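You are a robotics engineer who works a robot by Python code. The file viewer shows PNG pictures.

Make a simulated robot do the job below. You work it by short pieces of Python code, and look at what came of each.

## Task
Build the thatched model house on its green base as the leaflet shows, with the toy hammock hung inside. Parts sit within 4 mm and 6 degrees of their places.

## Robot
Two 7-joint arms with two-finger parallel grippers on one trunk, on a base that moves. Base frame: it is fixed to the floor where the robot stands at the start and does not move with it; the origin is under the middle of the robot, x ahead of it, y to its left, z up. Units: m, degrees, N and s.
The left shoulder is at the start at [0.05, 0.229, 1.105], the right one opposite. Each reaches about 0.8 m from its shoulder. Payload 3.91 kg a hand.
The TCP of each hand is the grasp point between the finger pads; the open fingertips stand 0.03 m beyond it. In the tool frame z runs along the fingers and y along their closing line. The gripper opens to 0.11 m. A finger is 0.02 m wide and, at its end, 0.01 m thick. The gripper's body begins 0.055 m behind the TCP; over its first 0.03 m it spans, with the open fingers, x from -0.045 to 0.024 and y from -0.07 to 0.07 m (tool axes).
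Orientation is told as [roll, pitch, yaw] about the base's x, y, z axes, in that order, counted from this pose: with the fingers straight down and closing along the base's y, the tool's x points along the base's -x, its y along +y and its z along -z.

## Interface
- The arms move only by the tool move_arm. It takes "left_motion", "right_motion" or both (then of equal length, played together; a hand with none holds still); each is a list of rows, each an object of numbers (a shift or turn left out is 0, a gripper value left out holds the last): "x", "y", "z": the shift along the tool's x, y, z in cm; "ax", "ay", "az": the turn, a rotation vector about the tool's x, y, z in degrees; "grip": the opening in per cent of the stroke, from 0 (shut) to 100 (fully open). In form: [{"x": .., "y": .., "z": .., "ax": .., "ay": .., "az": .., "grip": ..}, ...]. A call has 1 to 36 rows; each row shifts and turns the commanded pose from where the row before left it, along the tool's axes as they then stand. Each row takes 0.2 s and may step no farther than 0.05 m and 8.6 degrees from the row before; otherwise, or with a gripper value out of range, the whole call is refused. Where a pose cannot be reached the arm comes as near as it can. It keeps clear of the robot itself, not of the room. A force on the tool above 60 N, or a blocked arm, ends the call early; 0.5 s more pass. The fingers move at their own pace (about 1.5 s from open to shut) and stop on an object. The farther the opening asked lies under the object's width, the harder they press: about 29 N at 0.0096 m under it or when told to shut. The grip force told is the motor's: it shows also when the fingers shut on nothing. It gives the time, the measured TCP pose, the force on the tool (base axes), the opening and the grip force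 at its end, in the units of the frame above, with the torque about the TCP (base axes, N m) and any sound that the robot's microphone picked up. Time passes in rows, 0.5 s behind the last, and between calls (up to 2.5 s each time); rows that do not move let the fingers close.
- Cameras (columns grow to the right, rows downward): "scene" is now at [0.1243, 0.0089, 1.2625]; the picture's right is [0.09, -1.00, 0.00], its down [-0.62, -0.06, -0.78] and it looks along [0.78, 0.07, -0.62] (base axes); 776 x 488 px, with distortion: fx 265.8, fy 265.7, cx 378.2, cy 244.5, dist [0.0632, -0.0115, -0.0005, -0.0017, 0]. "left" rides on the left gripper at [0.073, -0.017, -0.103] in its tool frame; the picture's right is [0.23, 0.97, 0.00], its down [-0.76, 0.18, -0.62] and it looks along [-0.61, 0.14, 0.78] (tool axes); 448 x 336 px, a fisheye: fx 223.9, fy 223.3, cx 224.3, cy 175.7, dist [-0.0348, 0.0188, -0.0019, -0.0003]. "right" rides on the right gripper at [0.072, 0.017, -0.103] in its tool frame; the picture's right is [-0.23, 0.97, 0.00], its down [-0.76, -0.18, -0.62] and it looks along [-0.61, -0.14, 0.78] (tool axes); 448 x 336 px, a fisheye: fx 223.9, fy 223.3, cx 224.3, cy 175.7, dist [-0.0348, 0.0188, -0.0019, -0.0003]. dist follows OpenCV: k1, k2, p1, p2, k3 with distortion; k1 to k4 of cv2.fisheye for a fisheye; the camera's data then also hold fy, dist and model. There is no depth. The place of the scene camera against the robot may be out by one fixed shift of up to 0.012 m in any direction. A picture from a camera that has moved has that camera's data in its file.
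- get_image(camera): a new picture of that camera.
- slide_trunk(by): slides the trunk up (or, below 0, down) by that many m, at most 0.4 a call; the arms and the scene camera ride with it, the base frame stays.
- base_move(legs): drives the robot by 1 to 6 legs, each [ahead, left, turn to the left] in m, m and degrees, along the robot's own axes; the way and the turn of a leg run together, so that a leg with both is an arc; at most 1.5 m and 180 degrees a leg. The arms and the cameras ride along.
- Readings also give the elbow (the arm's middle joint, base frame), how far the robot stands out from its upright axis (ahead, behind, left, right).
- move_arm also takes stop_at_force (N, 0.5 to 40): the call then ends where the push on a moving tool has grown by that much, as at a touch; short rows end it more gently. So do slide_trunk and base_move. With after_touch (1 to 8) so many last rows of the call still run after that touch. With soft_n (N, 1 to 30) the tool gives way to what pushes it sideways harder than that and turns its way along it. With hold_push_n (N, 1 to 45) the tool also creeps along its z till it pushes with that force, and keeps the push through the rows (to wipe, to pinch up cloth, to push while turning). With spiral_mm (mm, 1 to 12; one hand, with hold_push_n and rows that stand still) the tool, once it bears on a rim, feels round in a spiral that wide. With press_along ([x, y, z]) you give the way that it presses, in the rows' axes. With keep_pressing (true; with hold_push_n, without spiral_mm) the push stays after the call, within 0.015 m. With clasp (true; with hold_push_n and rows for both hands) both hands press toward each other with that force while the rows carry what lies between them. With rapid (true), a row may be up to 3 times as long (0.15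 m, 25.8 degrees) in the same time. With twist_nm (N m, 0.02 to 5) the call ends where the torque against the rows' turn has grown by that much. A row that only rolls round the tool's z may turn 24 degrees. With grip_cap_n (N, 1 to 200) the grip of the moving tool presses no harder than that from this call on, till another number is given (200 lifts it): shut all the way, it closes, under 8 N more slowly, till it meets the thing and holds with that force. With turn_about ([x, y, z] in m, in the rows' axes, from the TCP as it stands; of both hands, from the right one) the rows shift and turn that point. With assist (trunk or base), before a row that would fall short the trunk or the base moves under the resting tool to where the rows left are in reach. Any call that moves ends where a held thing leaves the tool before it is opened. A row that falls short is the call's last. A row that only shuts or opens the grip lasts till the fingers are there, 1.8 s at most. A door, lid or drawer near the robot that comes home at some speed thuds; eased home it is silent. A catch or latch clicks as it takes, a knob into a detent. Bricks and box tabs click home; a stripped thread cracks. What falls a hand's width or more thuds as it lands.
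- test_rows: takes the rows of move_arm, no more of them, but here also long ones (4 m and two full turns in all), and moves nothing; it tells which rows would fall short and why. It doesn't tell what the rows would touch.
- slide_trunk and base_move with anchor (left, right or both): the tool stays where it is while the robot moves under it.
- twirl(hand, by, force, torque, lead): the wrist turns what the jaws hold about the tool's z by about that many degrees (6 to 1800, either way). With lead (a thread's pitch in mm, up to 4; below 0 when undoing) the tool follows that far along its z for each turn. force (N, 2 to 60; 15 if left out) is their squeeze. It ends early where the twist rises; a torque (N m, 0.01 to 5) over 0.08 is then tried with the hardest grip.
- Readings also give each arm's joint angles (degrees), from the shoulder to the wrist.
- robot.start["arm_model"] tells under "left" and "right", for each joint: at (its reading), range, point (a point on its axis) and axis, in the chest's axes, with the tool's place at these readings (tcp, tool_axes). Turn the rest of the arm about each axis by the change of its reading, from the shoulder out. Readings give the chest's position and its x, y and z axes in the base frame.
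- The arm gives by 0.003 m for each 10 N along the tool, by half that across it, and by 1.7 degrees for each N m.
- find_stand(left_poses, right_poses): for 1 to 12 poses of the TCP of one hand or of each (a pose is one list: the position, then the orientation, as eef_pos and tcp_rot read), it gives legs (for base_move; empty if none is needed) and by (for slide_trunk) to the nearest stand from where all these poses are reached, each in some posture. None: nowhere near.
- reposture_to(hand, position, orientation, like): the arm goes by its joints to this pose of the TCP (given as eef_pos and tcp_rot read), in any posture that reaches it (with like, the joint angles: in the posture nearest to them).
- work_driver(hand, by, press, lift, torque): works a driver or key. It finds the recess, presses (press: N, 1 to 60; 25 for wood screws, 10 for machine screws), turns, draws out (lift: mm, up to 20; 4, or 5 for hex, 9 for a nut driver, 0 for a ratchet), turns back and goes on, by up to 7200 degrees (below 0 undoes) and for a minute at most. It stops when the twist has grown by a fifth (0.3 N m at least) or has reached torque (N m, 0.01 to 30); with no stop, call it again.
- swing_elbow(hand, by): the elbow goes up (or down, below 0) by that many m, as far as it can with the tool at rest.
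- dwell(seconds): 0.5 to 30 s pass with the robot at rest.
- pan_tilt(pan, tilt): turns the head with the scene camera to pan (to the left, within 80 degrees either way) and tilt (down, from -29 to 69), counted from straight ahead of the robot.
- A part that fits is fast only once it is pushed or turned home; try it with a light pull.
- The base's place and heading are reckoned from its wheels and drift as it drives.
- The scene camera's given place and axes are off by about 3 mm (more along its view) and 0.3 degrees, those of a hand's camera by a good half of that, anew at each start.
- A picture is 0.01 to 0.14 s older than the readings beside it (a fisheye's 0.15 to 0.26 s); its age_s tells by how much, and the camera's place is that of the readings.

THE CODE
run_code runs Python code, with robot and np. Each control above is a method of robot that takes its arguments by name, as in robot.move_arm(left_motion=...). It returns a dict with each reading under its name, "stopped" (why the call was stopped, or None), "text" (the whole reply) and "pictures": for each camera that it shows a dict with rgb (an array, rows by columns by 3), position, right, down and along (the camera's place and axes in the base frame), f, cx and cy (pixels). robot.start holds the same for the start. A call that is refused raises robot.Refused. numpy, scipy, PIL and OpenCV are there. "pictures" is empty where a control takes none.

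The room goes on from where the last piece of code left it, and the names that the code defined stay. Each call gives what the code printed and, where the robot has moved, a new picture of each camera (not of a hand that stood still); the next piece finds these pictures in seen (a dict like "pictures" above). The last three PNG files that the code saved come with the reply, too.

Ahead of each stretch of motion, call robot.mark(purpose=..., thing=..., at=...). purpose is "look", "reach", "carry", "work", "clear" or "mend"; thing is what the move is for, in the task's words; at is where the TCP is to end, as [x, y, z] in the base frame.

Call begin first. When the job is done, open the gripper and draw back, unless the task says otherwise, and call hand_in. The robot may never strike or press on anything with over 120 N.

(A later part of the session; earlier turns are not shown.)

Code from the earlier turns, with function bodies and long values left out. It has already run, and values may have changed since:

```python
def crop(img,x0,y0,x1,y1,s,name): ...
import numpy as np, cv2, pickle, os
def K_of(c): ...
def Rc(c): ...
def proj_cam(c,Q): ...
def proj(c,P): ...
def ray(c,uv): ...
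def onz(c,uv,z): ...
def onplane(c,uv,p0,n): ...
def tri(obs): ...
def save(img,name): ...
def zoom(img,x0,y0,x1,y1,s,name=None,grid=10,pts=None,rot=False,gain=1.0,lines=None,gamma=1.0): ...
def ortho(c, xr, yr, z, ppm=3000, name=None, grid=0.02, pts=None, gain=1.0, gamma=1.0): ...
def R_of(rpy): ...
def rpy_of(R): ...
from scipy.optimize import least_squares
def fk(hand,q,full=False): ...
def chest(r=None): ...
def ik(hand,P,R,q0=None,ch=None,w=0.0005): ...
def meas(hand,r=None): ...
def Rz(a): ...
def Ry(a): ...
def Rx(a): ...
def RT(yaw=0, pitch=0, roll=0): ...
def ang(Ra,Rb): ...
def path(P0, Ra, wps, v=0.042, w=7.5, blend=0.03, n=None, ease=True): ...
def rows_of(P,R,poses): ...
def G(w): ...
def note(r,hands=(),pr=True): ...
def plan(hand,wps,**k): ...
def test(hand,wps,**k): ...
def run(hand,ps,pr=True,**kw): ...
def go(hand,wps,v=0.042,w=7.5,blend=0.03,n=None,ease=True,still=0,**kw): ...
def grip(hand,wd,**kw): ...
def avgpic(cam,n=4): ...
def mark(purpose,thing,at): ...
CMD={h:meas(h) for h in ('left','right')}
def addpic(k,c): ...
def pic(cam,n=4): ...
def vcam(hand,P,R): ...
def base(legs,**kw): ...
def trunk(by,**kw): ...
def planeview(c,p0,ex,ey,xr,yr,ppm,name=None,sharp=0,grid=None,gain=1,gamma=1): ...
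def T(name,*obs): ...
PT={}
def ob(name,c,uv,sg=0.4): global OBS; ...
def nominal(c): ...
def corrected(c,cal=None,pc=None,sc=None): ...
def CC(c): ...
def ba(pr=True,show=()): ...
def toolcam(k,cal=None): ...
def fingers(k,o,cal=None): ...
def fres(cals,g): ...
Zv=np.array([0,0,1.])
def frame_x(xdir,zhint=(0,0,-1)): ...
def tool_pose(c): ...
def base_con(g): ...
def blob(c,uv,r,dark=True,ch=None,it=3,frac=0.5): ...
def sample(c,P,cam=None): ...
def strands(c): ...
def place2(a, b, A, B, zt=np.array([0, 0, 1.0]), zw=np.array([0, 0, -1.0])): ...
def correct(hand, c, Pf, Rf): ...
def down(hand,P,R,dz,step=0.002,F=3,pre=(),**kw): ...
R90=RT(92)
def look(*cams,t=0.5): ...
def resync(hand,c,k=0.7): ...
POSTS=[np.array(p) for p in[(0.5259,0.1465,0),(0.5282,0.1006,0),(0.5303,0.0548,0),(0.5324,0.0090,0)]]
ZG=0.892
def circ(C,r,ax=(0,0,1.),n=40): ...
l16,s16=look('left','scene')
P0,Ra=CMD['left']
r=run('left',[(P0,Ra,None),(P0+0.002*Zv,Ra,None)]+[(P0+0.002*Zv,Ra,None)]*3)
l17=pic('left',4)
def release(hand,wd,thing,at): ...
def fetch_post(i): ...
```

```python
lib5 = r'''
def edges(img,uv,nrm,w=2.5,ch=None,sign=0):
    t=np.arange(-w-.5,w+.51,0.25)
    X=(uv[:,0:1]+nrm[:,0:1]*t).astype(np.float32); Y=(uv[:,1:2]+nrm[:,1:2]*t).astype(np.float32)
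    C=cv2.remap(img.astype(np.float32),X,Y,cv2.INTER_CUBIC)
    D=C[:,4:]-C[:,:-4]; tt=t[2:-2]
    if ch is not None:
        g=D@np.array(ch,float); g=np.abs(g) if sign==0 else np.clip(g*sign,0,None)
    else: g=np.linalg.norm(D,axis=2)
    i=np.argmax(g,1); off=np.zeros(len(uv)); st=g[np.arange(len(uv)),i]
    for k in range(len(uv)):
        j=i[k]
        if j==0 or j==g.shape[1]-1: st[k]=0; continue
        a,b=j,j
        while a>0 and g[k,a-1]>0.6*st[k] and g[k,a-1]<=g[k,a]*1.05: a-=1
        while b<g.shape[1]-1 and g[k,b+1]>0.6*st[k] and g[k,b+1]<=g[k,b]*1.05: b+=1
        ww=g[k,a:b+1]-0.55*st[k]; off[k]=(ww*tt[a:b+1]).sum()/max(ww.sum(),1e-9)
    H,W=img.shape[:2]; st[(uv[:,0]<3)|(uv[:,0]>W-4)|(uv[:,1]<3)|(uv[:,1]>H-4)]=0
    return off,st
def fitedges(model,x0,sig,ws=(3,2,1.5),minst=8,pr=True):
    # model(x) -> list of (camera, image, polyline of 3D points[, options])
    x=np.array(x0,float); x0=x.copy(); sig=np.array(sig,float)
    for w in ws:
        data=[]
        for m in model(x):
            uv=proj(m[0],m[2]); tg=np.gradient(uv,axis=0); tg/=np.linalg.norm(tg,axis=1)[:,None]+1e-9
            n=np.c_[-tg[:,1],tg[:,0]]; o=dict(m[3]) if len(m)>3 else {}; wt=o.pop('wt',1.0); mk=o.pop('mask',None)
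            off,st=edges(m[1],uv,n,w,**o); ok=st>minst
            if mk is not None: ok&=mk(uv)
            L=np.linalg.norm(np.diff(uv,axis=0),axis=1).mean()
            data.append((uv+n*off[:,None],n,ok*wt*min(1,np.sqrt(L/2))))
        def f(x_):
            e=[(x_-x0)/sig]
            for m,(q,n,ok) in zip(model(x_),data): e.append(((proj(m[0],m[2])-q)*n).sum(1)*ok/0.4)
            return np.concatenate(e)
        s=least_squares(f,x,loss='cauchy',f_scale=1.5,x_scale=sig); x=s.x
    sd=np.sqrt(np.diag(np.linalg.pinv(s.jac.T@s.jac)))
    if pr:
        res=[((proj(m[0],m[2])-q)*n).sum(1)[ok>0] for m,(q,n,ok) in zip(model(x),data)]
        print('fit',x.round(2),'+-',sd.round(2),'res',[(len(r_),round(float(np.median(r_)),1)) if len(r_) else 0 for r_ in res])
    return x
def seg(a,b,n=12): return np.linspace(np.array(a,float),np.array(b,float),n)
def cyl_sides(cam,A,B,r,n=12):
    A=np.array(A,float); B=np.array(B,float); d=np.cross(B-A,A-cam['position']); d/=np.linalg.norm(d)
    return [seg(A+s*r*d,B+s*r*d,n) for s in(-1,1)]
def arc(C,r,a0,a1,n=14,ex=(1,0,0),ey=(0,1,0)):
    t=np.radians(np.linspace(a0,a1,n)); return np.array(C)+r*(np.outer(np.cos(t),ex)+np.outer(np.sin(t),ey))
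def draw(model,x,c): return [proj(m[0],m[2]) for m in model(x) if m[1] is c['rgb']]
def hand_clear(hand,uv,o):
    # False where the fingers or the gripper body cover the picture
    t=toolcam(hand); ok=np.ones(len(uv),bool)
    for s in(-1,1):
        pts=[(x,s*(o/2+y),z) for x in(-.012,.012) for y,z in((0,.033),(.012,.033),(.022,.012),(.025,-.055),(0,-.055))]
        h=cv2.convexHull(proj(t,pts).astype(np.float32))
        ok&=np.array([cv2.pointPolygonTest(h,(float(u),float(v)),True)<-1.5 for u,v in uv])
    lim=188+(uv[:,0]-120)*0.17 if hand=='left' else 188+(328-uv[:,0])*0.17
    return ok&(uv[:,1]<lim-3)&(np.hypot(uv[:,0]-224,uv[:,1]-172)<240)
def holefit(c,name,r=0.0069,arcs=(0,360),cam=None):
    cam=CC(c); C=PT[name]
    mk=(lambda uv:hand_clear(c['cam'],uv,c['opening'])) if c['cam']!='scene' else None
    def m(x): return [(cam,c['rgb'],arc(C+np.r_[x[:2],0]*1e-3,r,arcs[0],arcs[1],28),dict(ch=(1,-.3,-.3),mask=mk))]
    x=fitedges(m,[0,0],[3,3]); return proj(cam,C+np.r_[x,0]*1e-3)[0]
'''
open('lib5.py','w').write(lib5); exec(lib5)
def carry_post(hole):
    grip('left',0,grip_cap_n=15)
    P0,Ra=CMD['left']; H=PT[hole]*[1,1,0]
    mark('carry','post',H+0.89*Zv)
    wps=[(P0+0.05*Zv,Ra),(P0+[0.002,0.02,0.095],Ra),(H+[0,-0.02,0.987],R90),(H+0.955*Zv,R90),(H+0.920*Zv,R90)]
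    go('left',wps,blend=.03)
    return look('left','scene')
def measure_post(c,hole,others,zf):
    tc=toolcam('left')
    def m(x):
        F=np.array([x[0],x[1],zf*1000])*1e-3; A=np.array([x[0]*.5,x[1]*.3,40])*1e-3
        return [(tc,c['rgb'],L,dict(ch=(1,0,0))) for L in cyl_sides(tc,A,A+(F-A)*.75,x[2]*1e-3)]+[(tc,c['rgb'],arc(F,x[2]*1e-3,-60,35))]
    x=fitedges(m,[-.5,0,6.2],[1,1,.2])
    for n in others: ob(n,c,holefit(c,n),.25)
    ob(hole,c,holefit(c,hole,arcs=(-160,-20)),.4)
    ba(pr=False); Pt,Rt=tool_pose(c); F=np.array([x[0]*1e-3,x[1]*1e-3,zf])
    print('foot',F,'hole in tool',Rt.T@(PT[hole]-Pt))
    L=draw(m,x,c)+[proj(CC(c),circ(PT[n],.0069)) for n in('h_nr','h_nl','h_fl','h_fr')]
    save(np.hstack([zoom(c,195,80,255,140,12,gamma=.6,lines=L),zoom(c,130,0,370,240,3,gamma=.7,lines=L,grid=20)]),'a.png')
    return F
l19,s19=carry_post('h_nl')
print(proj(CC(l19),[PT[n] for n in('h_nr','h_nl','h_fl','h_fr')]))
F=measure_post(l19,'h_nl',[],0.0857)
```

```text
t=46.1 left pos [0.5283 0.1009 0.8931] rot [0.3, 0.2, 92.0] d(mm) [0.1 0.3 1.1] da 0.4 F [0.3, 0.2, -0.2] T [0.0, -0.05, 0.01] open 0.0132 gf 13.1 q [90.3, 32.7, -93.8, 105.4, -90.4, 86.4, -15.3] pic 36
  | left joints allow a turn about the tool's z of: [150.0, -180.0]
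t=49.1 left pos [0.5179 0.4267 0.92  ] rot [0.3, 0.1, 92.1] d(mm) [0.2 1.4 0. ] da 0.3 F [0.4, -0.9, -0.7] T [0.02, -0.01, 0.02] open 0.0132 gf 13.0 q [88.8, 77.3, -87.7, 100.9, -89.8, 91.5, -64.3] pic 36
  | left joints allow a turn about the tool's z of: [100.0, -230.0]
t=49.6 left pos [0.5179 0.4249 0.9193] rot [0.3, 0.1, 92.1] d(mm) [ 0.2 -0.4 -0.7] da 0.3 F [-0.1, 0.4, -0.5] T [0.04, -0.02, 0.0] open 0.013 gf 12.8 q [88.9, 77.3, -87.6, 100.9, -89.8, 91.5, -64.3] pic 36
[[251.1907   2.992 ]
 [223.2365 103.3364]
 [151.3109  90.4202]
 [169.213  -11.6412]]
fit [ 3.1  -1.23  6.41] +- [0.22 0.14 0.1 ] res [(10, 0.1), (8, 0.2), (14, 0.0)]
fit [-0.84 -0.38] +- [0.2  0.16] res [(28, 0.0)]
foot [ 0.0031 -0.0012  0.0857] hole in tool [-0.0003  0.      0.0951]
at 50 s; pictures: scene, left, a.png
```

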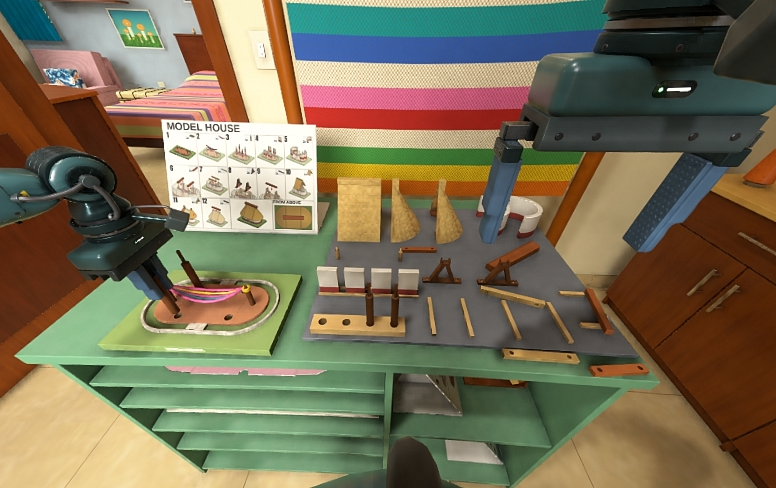

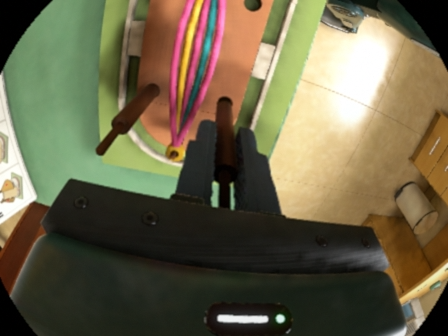

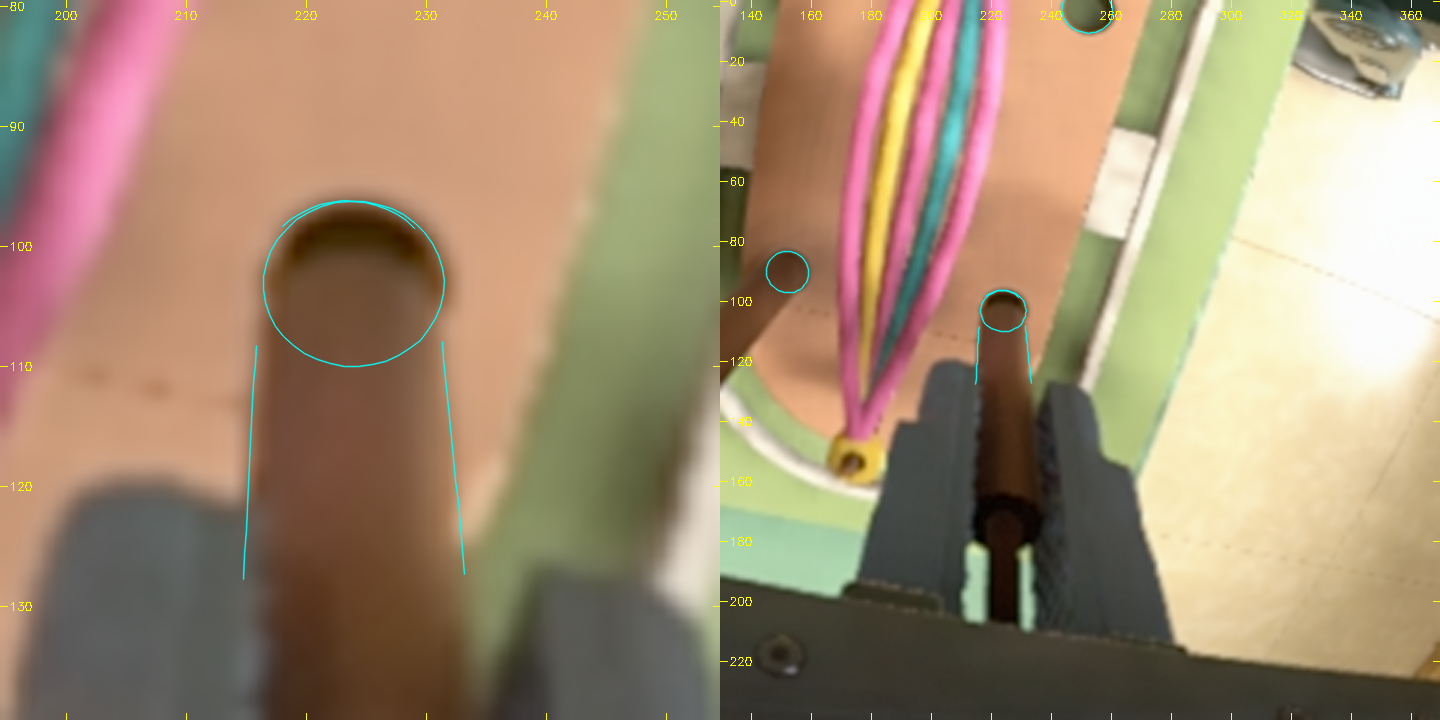

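```python
def measure_post(c,hole,others,zf):
    tc=toolcam('left')
    def m(x):
        F=np.array([x[0],x[1],zf*1000])*1e-3; A=np.array([x[0],x[1]*.5,40])*1e-3
        return [(tc,c['rgb'],L,dict(ch=(1,0,0))) for L in cyl_sides(tc,A,A+(F-A)*.75,x[2]*1e-3)]+[(tc,c['rgb'],arc(F,x[2]*1e-3,-45,20),dict(ch=(1,1,1),sign=1))]
    x=fitedges(m,[-.5,0,6.2],[1,1,.2],ws=(2,1.5,1.5))
    for n in others: ob(n,c,holefit(c,n),.25)
    ob(hole,c,holefit(c,hole,arcs=(-160,-20)),.4)
    ba(pr=False); Pt,Rt=tool_pose(c); F=np.array([x[0]*1e-3,x[1]*1e-3,zf])
    print('foot',F,'hole in tool',Rt.T@(PT[hole]-Pt))
    L=draw(m,x,c)+[proj(CC(c),circ(PT[n],.0069)) for n in('h_nr','h_nl','h_fl','h_fr')]
    save(np.hstack([zoom(c,195,80,255,140,12,gamma=.6,lines=L),zoom(c,130,0,370,240,3,gamma=.7,lines=L,grid=20)]),'c.png')
    return F
F=measure_post(l19,'h_nl',[],0.085)
def set_post(c,hole,F):
    resync('left',c,1.0)
    P0,Ra=CMD['left']; P1=PT[hole]-Ra@F; print((P1-P0)*1000)
    r=down('left',P1+0.003*Zv,Ra,0.028,step=0.004,F=4,pre=[(P1+0.006*Zv,Ra,None),(P1+0.003*Zv,Ra,None)])
    depth=P1[2]-meas('left')[0][2]; print('depth',depth); return depth
if abs(F[0]+0.0005)>0.0008: F=np.array([-0.0005,-0.0001,0.085])
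if set_post(l19,'h_nl',F)>0.017:
    release('left',0.020,'post',CMD['left'][0]+0.09*Zv)
    l20,s20=fetch_post(2)
```

```text
fit [-0.83 -0.17  6.76] +- [0.22 0.14 0.11] res [(10, -0.0), (7, 0.0), (14, -0.0)]
fit [-0.21 -0.1 ] +- [0.2  0.16] res [(28, 0.0)]
foot [-0.0008 -0.0002  0.085 ] hole in tool [-0.0003  0.      0.0951]
resync [ 0.2 -0.2  0.2] [-0.15  0.24 -0.04]
[ -0.1948  -0.5542 -10.0849]
t=52.0 left pos [0.5175 0.4242 0.8893] rot [0.3, 0.1, 92.1] d(mm) [0. 0. 0.] da 0.0 F [-0.6, 0.6, -0.6] T [0.04, -0.02, 0.05] open 0.013 gf 13.0 q [85.3, 77.2, -89.0, 100.9, -91.5, 87.0, -64.2] pic 38
STOPPED stopped in row 9 (left hand): the force on the tool changed by as much as was asked; the commanded pose now lies on the row's line, as far along as the tool got
  | left joints allow a turn about the tool's z of: [100.0, -230.0] | stopped in row 9 (left hand): the force on the tool changed by as much as was asked; the commanded pose now lies on the row's line, as far along as the tool got
depth 0.02083565309855473
t=55.9 left pos [0.5308 0.0556 0.8905] rot [-0.1, -0.1, 91.7] d(mm) [ 0.5  0.8 -1.5] da 0.3 F [-0.3, 0.3, 0.4] T [0.02, 0.0, 0.0] open 0.0303 gf 0.1 q [86.8, 24.7, -90.3, 101.0, -93.4, 89.1, -12.1] pic 38
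  | left joints allow a turn about the tool's z of: [160.0, -180.0]
t=56.4 left pos [0.5306 0.0555 0.8907] rot [-0.1, -0.1, 91.7] d(mm) [ 0.3  0.7 -1.3] da 0.3 F [-0.4, 0.3, 1.3] T [-0.02, 0.02, 0.04] open 0.0303 gf 0.0 q [86.9, 24.7, -90.3, 101.0, -93.3, 89.1, -12.1] pic 38
post in tool [ 0.0002 -0.0006 -0.0106] [ 0.0005 -0.0003  0.0668]
at 56 s; pictures: scene, left, c.png, a.png, b.png
```

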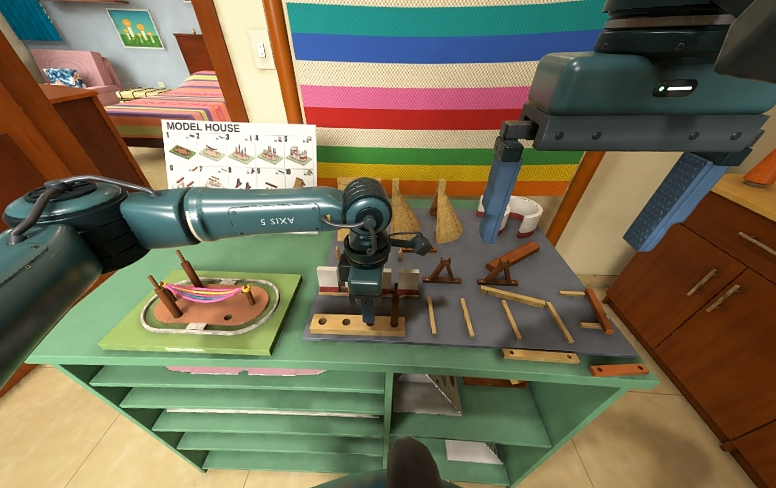

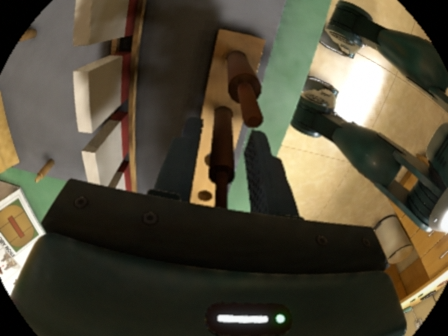

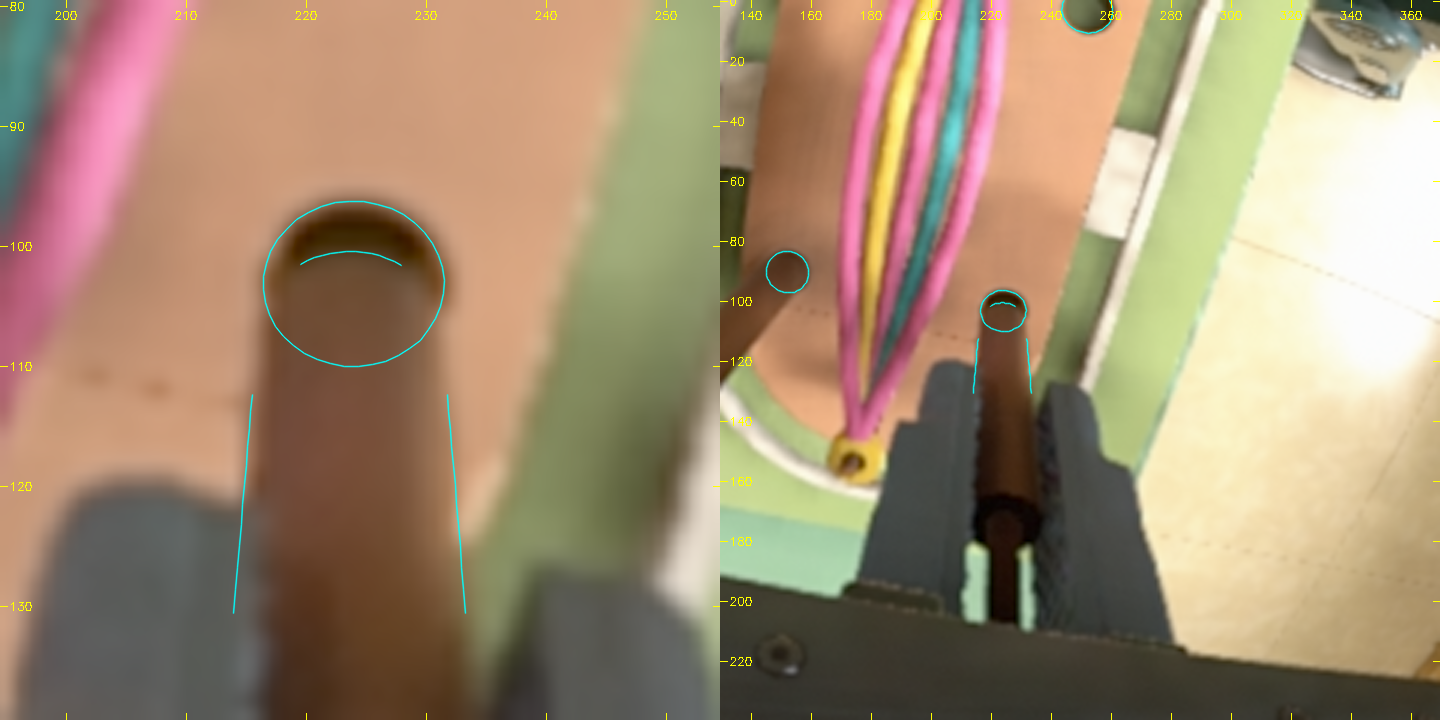

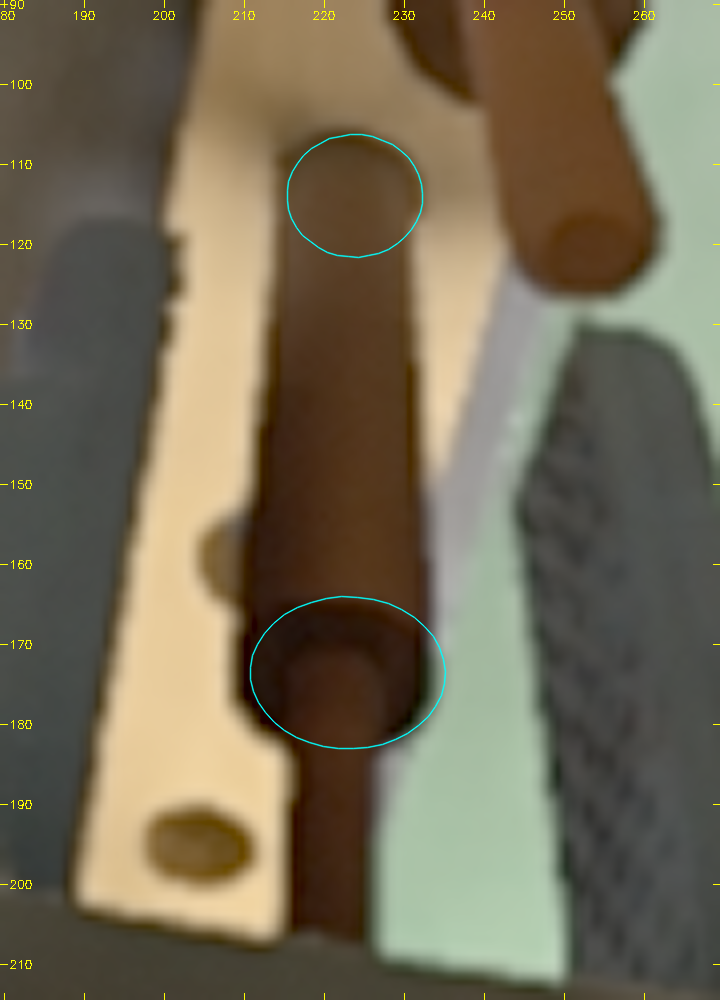

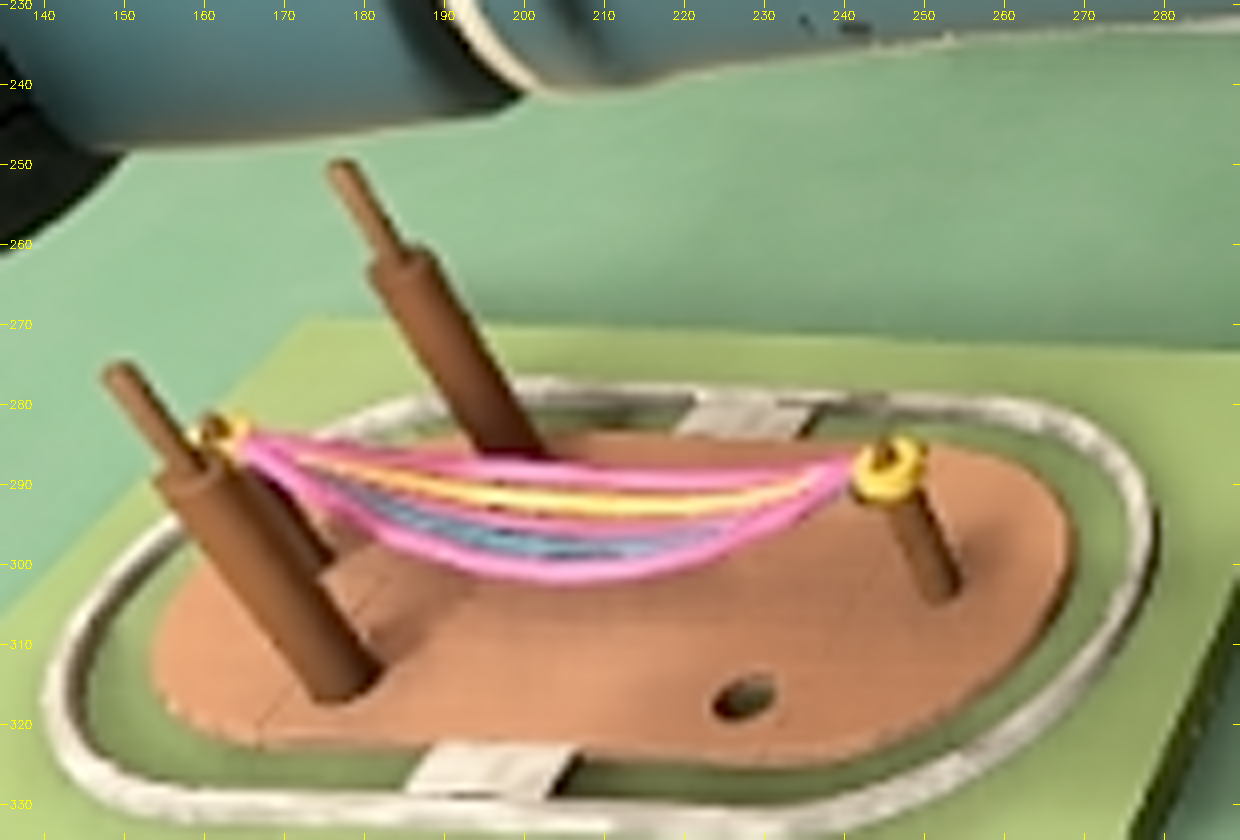

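```python
l21,s21=carry_post('h_fr')
F=measure_post(l21,'h_fr',['h_nr'],0.085)
```

```text
t=57.9 left pos [0.5308 0.0556 0.8908] rot [-0.2, -0.1, 91.7] d(mm) [ 0.5  0.8 -1.2] da 0.4 F [-0.6, 0.2, 0.2] T [-0.01, 0.02, 0.01] open 0.013 gf 14.2 q [86.9, 24.7, -90.3, 101.0, -93.4, 89.0, -12.1] pic 40
  | left joints allow a turn about the tool's z of: [160.0, -180.0]
t=60.7 left pos [0.5886 0.3322 0.9194] rot [-0.2, -0.1, 91.7] d(mm) [ 0.3  1.2 -0.6] da 0.4 F [0.4, -0.1, -0.8] T [0.01, 0.0, 0.01] open 0.013 gf 14.0 q [88.3, 58.4, -86.8, 92.6, -91.1, 91.7, -54.3] pic 40
  | left joints allow a turn about the tool's z of: [110.0, -220.0]
t=61.2 left pos [0.5884 0.3323 0.9198] rot [-0.2, -0.1, 91.7] d(mm) [ 0.1  1.3 -0.2] da 0.4 F [-0.6, -0.2, -0.5] T [-0.01, -0.02, 0.0] open 0.013 gf 14.4 q [88.3, 58.4, -86.7, 92.6, -91.0, 91.7, -54.3] pic 40
fit [-0.91  0.22  6.88] +- [0.22 0.13 0.1 ] res [(12, -0.0), (7, 0.1), (14, -0.0)]
fit [-0.79  1.36] +- [0.14 0.14] res [(28, -0.1)]
fit [-0.29  1.2 ] +- [0.2  0.16] res [(28, -0.0)]
foot [-0.0009  0.0002  0.085 ] hole in tool [0.001  0.0007 0.0948]
at 61 s; pictures: scene, left, c.png
```

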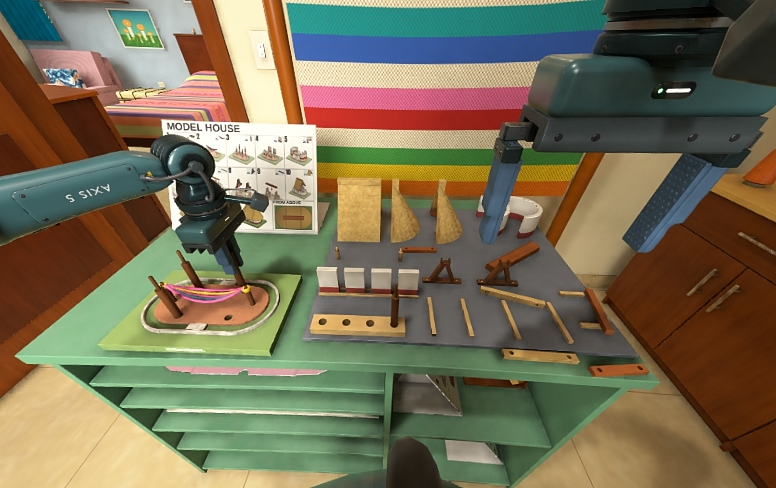

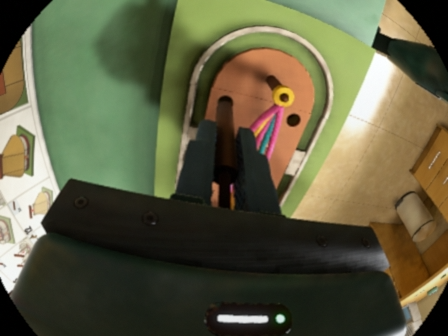

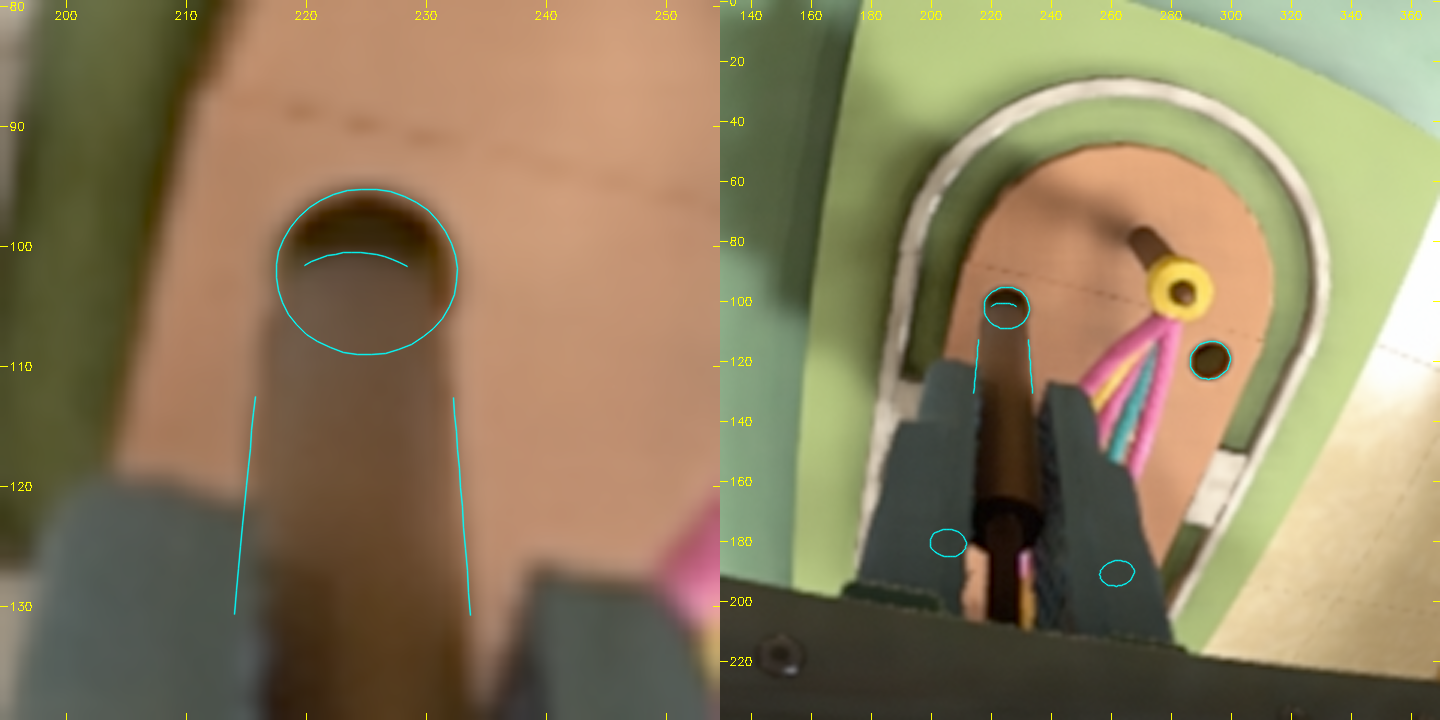

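```python
F=np.array([-0.0005,0.0001,0.085])
if set_post(l21,'h_fr',F)>0.017:
    release('left',0.020,'post',CMD['left'][0]+0.09*Zv)
    l22,s22=fetch_post(3)
```

```text
resync [0.2 0.8 0.3] [ 0.17 -0.26 -0.35]
[-0.529  -1.4813 -9.8403]
t=62.8 left pos [0.588  0.3311 0.9071] rot [-0.2, -0.1, 91.7] d(mm) [0. 0. 0.] da 0.0 F [-0.1, 0.9, -0.3] T [-0.02, 0.01, 0.02] open 0.013 gf 13.9 q [86.8, 58.4, -87.0, 92.9, -91.9, 90.2, -54.0] pic 42
STOPPED stopped in row 6 (left hand): the force on the tool changed by as much as was asked; the commanded pose now lies on the row's line, as far along as the tool got
  | left joints allow a turn about the tool's z of: [110.0, -220.0] | stopped in row 6 (left hand): the force on the tool changed by as much as was asked; the commanded pose now lies on the row's line, as far along as the tool got
depth 0.0033498680093776434
at 63 s; pictures: scene, left
```

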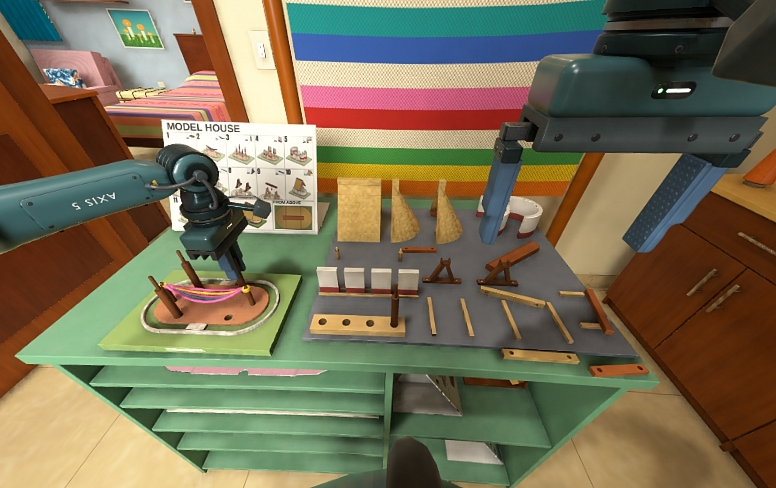

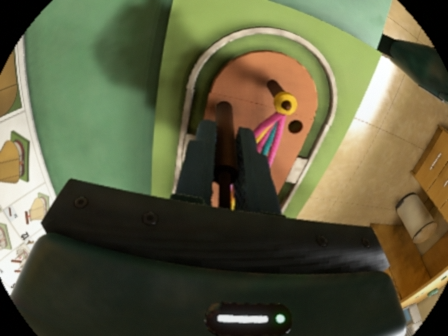

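```python
l22,s22=look('left','scene')
ob('h_nr',l22,holefit(l22,'h_nr'),.2); ba(pr=False)
Pt,Rt=tool_pose(l22); print('hole in tool',Rt.T@(PT['h_fr']-Pt))
tc=toolcam('left')
L=[proj(CC(l22),circ(PT[n],.0069)) for n in('h_nr','h_fr')]+[proj(tc,circ(F,.0062))]
save(np.hstack([zoom(l22,205,88,245,128,16,gamma=.6,lines=L),zoom(l22,205,88,245,128,16,gamma=.6)]),'a.png')
save(np.hstack([zoom(l21,200,95,250,215,8,gamma=.5),zoom(l22,200,95,250,215,8,gamma=.5)]),'b.png')
```

```text
t=63.3 left pos [0.5879 0.3299 0.9059] rot [-0.4, -0.2, 91.7] d(mm) [-0.  -0.5 -1.2] da 0.1 F [1.5, 2.2, 0.7] T [0.04, -0.09, 0.02] open 0.013 gf 14.2 q [86.9, 58.5, -87.0, 93.3, -92.1, 90.2, -53.6] pic 42
fit [0.32 0.7 ] +- [0.12 0.13] res [(28, -0.1)]
hole in tool [-0.0011 -0.0005  0.0821]
at 63 s; pictures: scene, a.png, b.png
```

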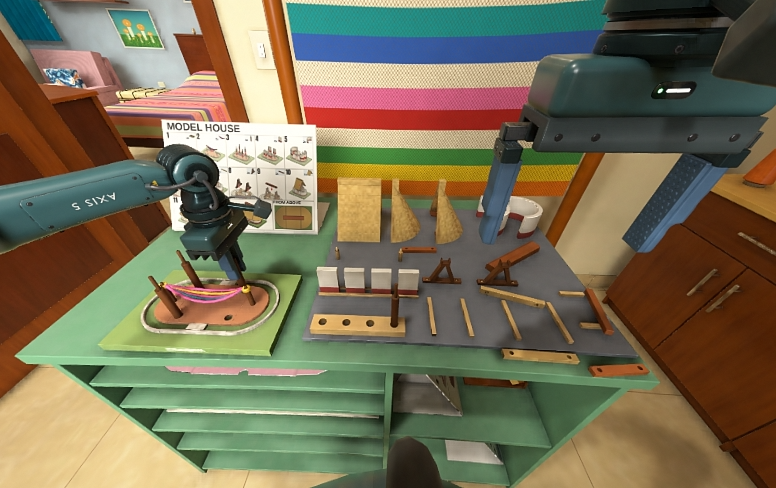

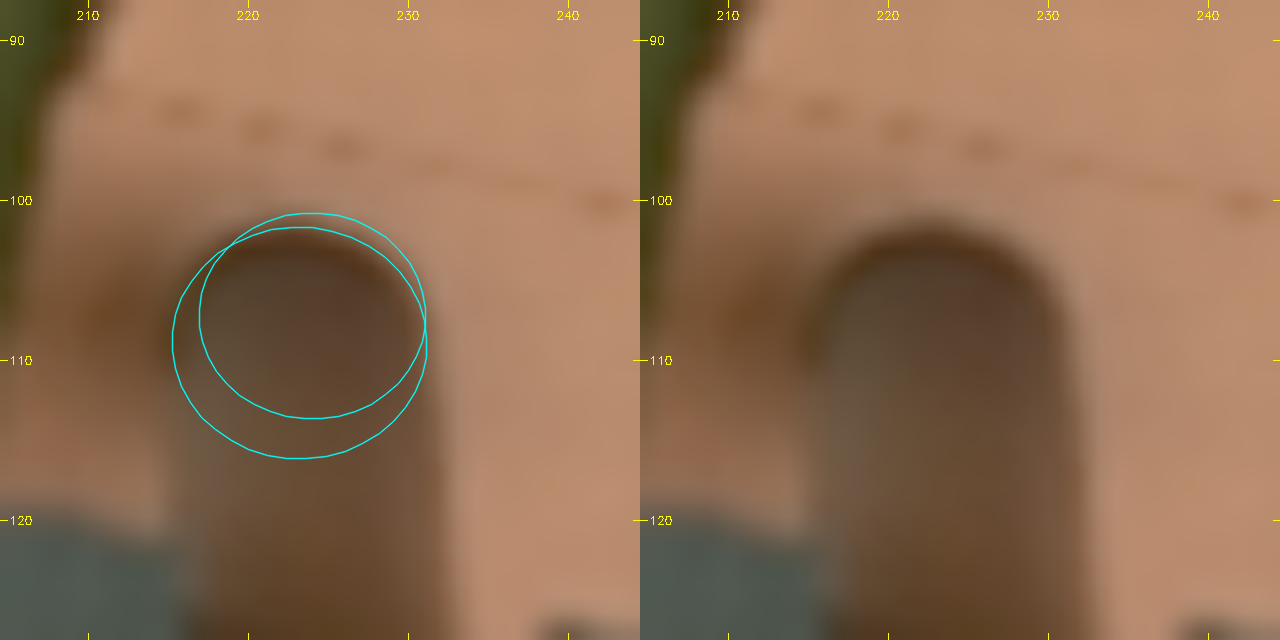

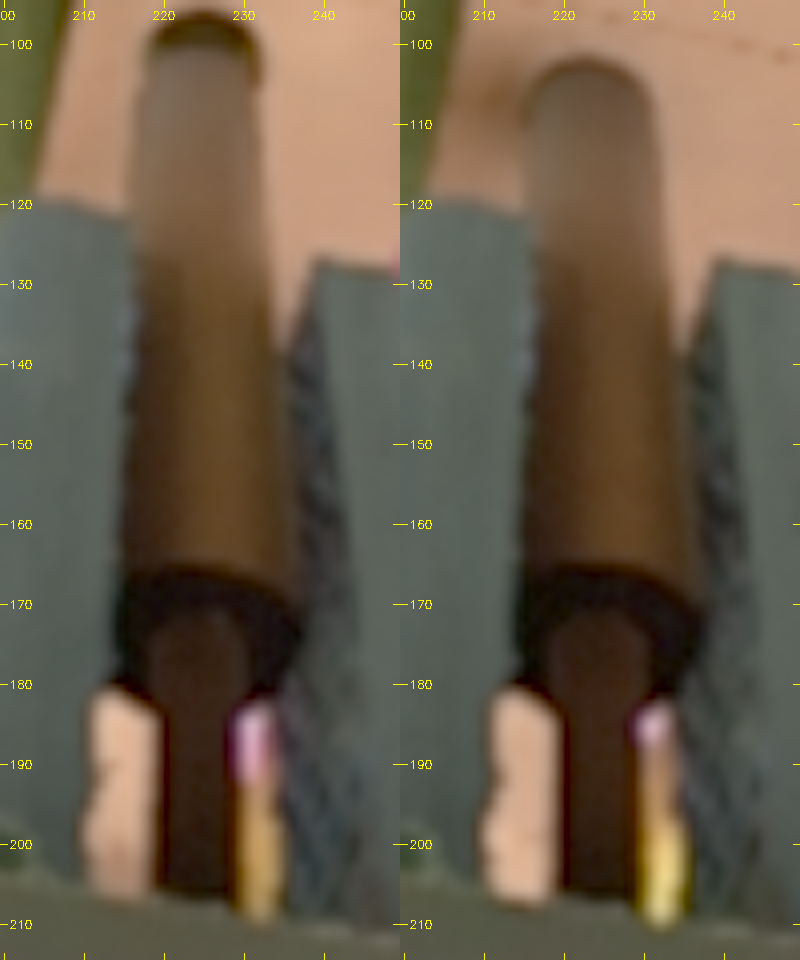

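```python
P0,Ra=CMD['left']; P1=P0+[0.0006,0.0009,0]
r=down('left',P1,Ra,0.023,step=0.004,F=6,pre=[(P1,Ra,None)])
print('z',meas('left')[0][2])
if meas('left')[0][2]<0.893:
    release('left',0.020,'post',CMD['left'][0]+0.09*Zv)
    l22,s22=fetch_post(3)
```

```text
t=65.5 left pos [0.5877 0.331  0.8873] rot [-0.3, -0.1, 91.7] d(mm) [0. 0. 0.] da 0.0 F [0.0, 0.0, 1.3] T [0.01, 0.01, -0.01] open 0.013 gf 14.4 q [84.8, 58.3, -87.5, 92.6, -93.1, 88.0, -54.1] pic 44
STOPPED stopped in row 7 (left hand): the force on the tool changed by as much as was asked; the commanded pose now lies on the row's line, as far along as the tool got
  | left joints allow a turn about the tool's z of: [110.0, -220.0] | stopped in row 7 (left hand): the force on the tool changed by as much as was asked; the commanded pose now lies on the row's line, as far along as the tool got
z 0.8873
t=69.4 left pos [0.5333 0.009  0.8926] rot [0.0, -0.1, 92.2] d(mm) [0.9 0.  0.6] da 0.2 F [-0.7, -0.8, -0.1] T [0.02, -0.01, -0.01] open 0.0303 gf 0.1 q [86.7, 16.4, -90.2, 94.4, -93.2, 89.2, -9.9] pic 44
  | left joints allow a turn about the tool's z of: [160.0, -180.0]
t=69.9 left pos [0.533  0.0089 0.8929] rot [0.0, 0.0, 92.2] d(mm) [ 0.6 -0.1  0.9] da 0.2 F [-0.3, -0.1, 0.1] T [-0.01, 0.01, 0.01] open 0.0303 gf 0.1 q [86.8, 16.4, -90.2, 94.4, -93.1, 89.2, -9.9] pic 44
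post in tool [ 0.0002  0.0001 -0.0093] [ 0.0003 -0.      0.0681]
at 70 s; pictures: scene, left, a.png, b.png
```

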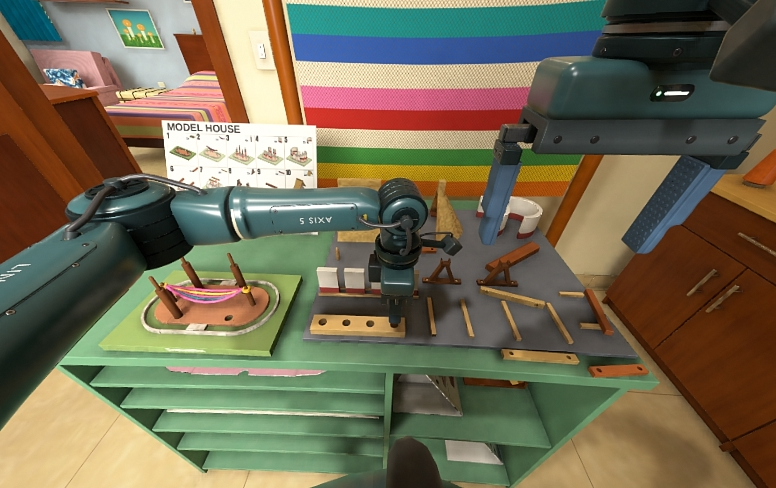

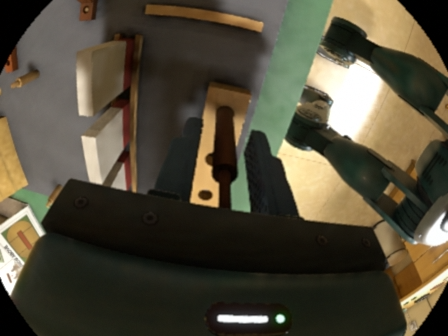

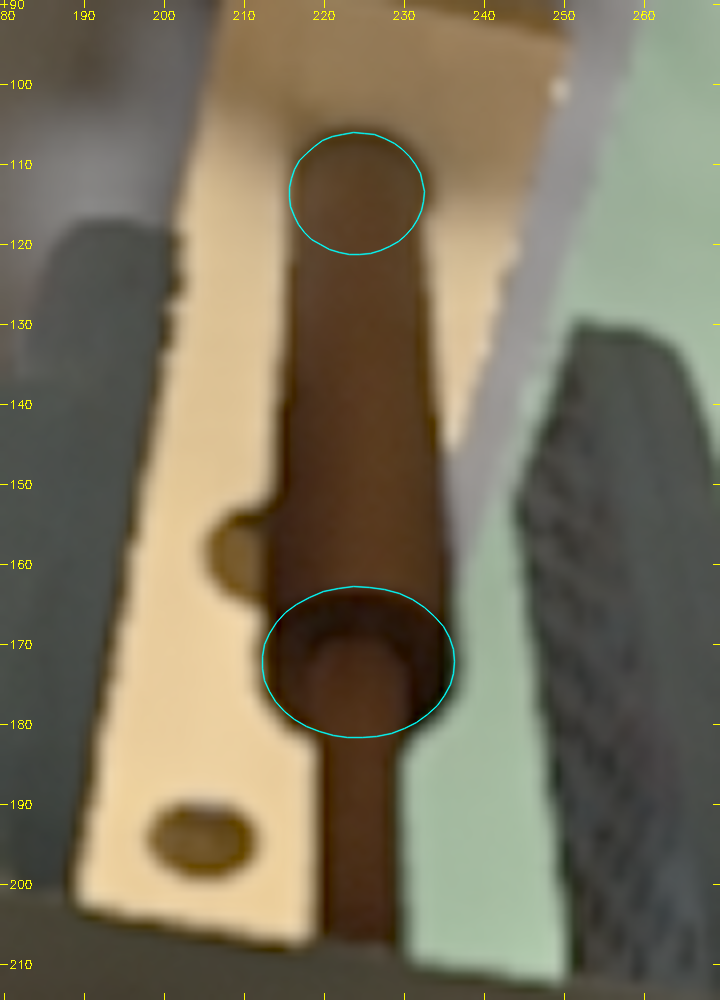

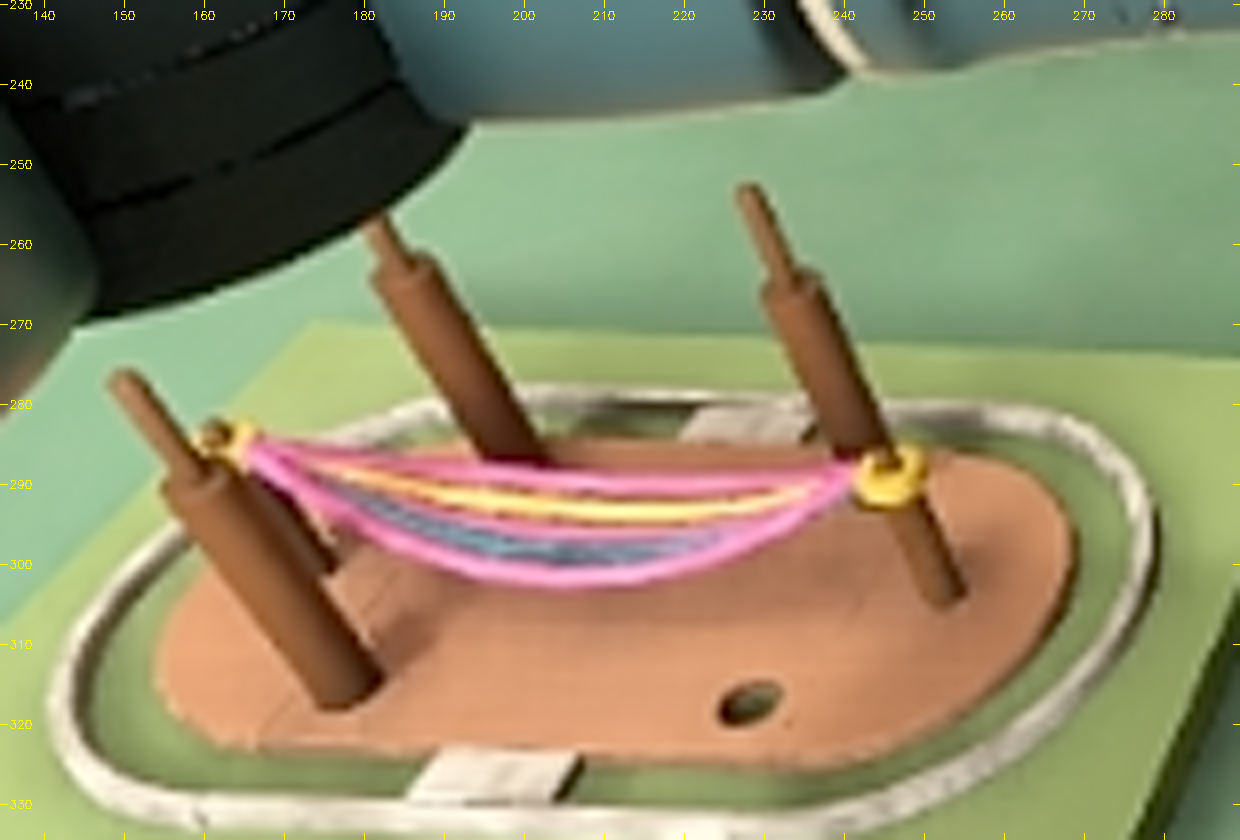

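```python
l23,s23=carry_post('h_nr')
F=measure_post(l23,'h_nr',[],0.0855)
zoom(l23,60,0,400,230,4,'a.png',gamma=.8,grid=20);
```

```text
t=71.3 left pos [0.5331 0.009  0.893 ] rot [0.0, 0.0, 92.2] d(mm) [0.7 0.  1. ] da 0.2 F [0.3, -0.4, 0.0] T [-0.01, 0.01, 0.03] open 0.0133 gf 12.6 q [86.8, 16.4, -90.2, 94.4, -93.1, 89.2, -9.9] pic 46
  | left joints allow a turn about the tool's z of: [160.0, -180.0]
t=74.3 left pos [0.5199 0.3275 0.9189] rot [0.0, -0.1, 92.2] d(mm) [-0.3 -1.8 -1.1] da 0.2 F [-0.1, -0.2, -0.9] T [0.0, 0.03, -0.01] open 0.0131 gf 13.0 q [86.2, 68.3, -84.3, 109.5, -90.6, 92.6, -46.8] pic 46
  | left joints allow a turn about the tool's z of: [120.0, -210.0]
t=74.8 left pos [0.5199 0.3274 0.9194] rot [0.0, 0.0, 92.2] d(mm) [-0.3 -1.9 -0.6] da 0.2 F [-0.3, -0.1, -0.1] T [0.0, 0.03, 0.02] open 0.0131 gf 12.5 q [86.2, 68.3, -84.2, 109.5, -90.6, 92.7, -46.8] pic 46
fit [-0.33  0.04  6.69] +- [0.22 0.14 0.11] res [(10, -0.0), (8, 0.1), (14, -0.0)]
fit [-0.61 -1.53] +- [0.2  0.16] res [(28, 0.0)]
foot [-0.0003  0.      0.0855] hole in tool [-0.0009 -0.0002  0.0943]
at 75 s; pictures: scene, left, c.png, a.png
```

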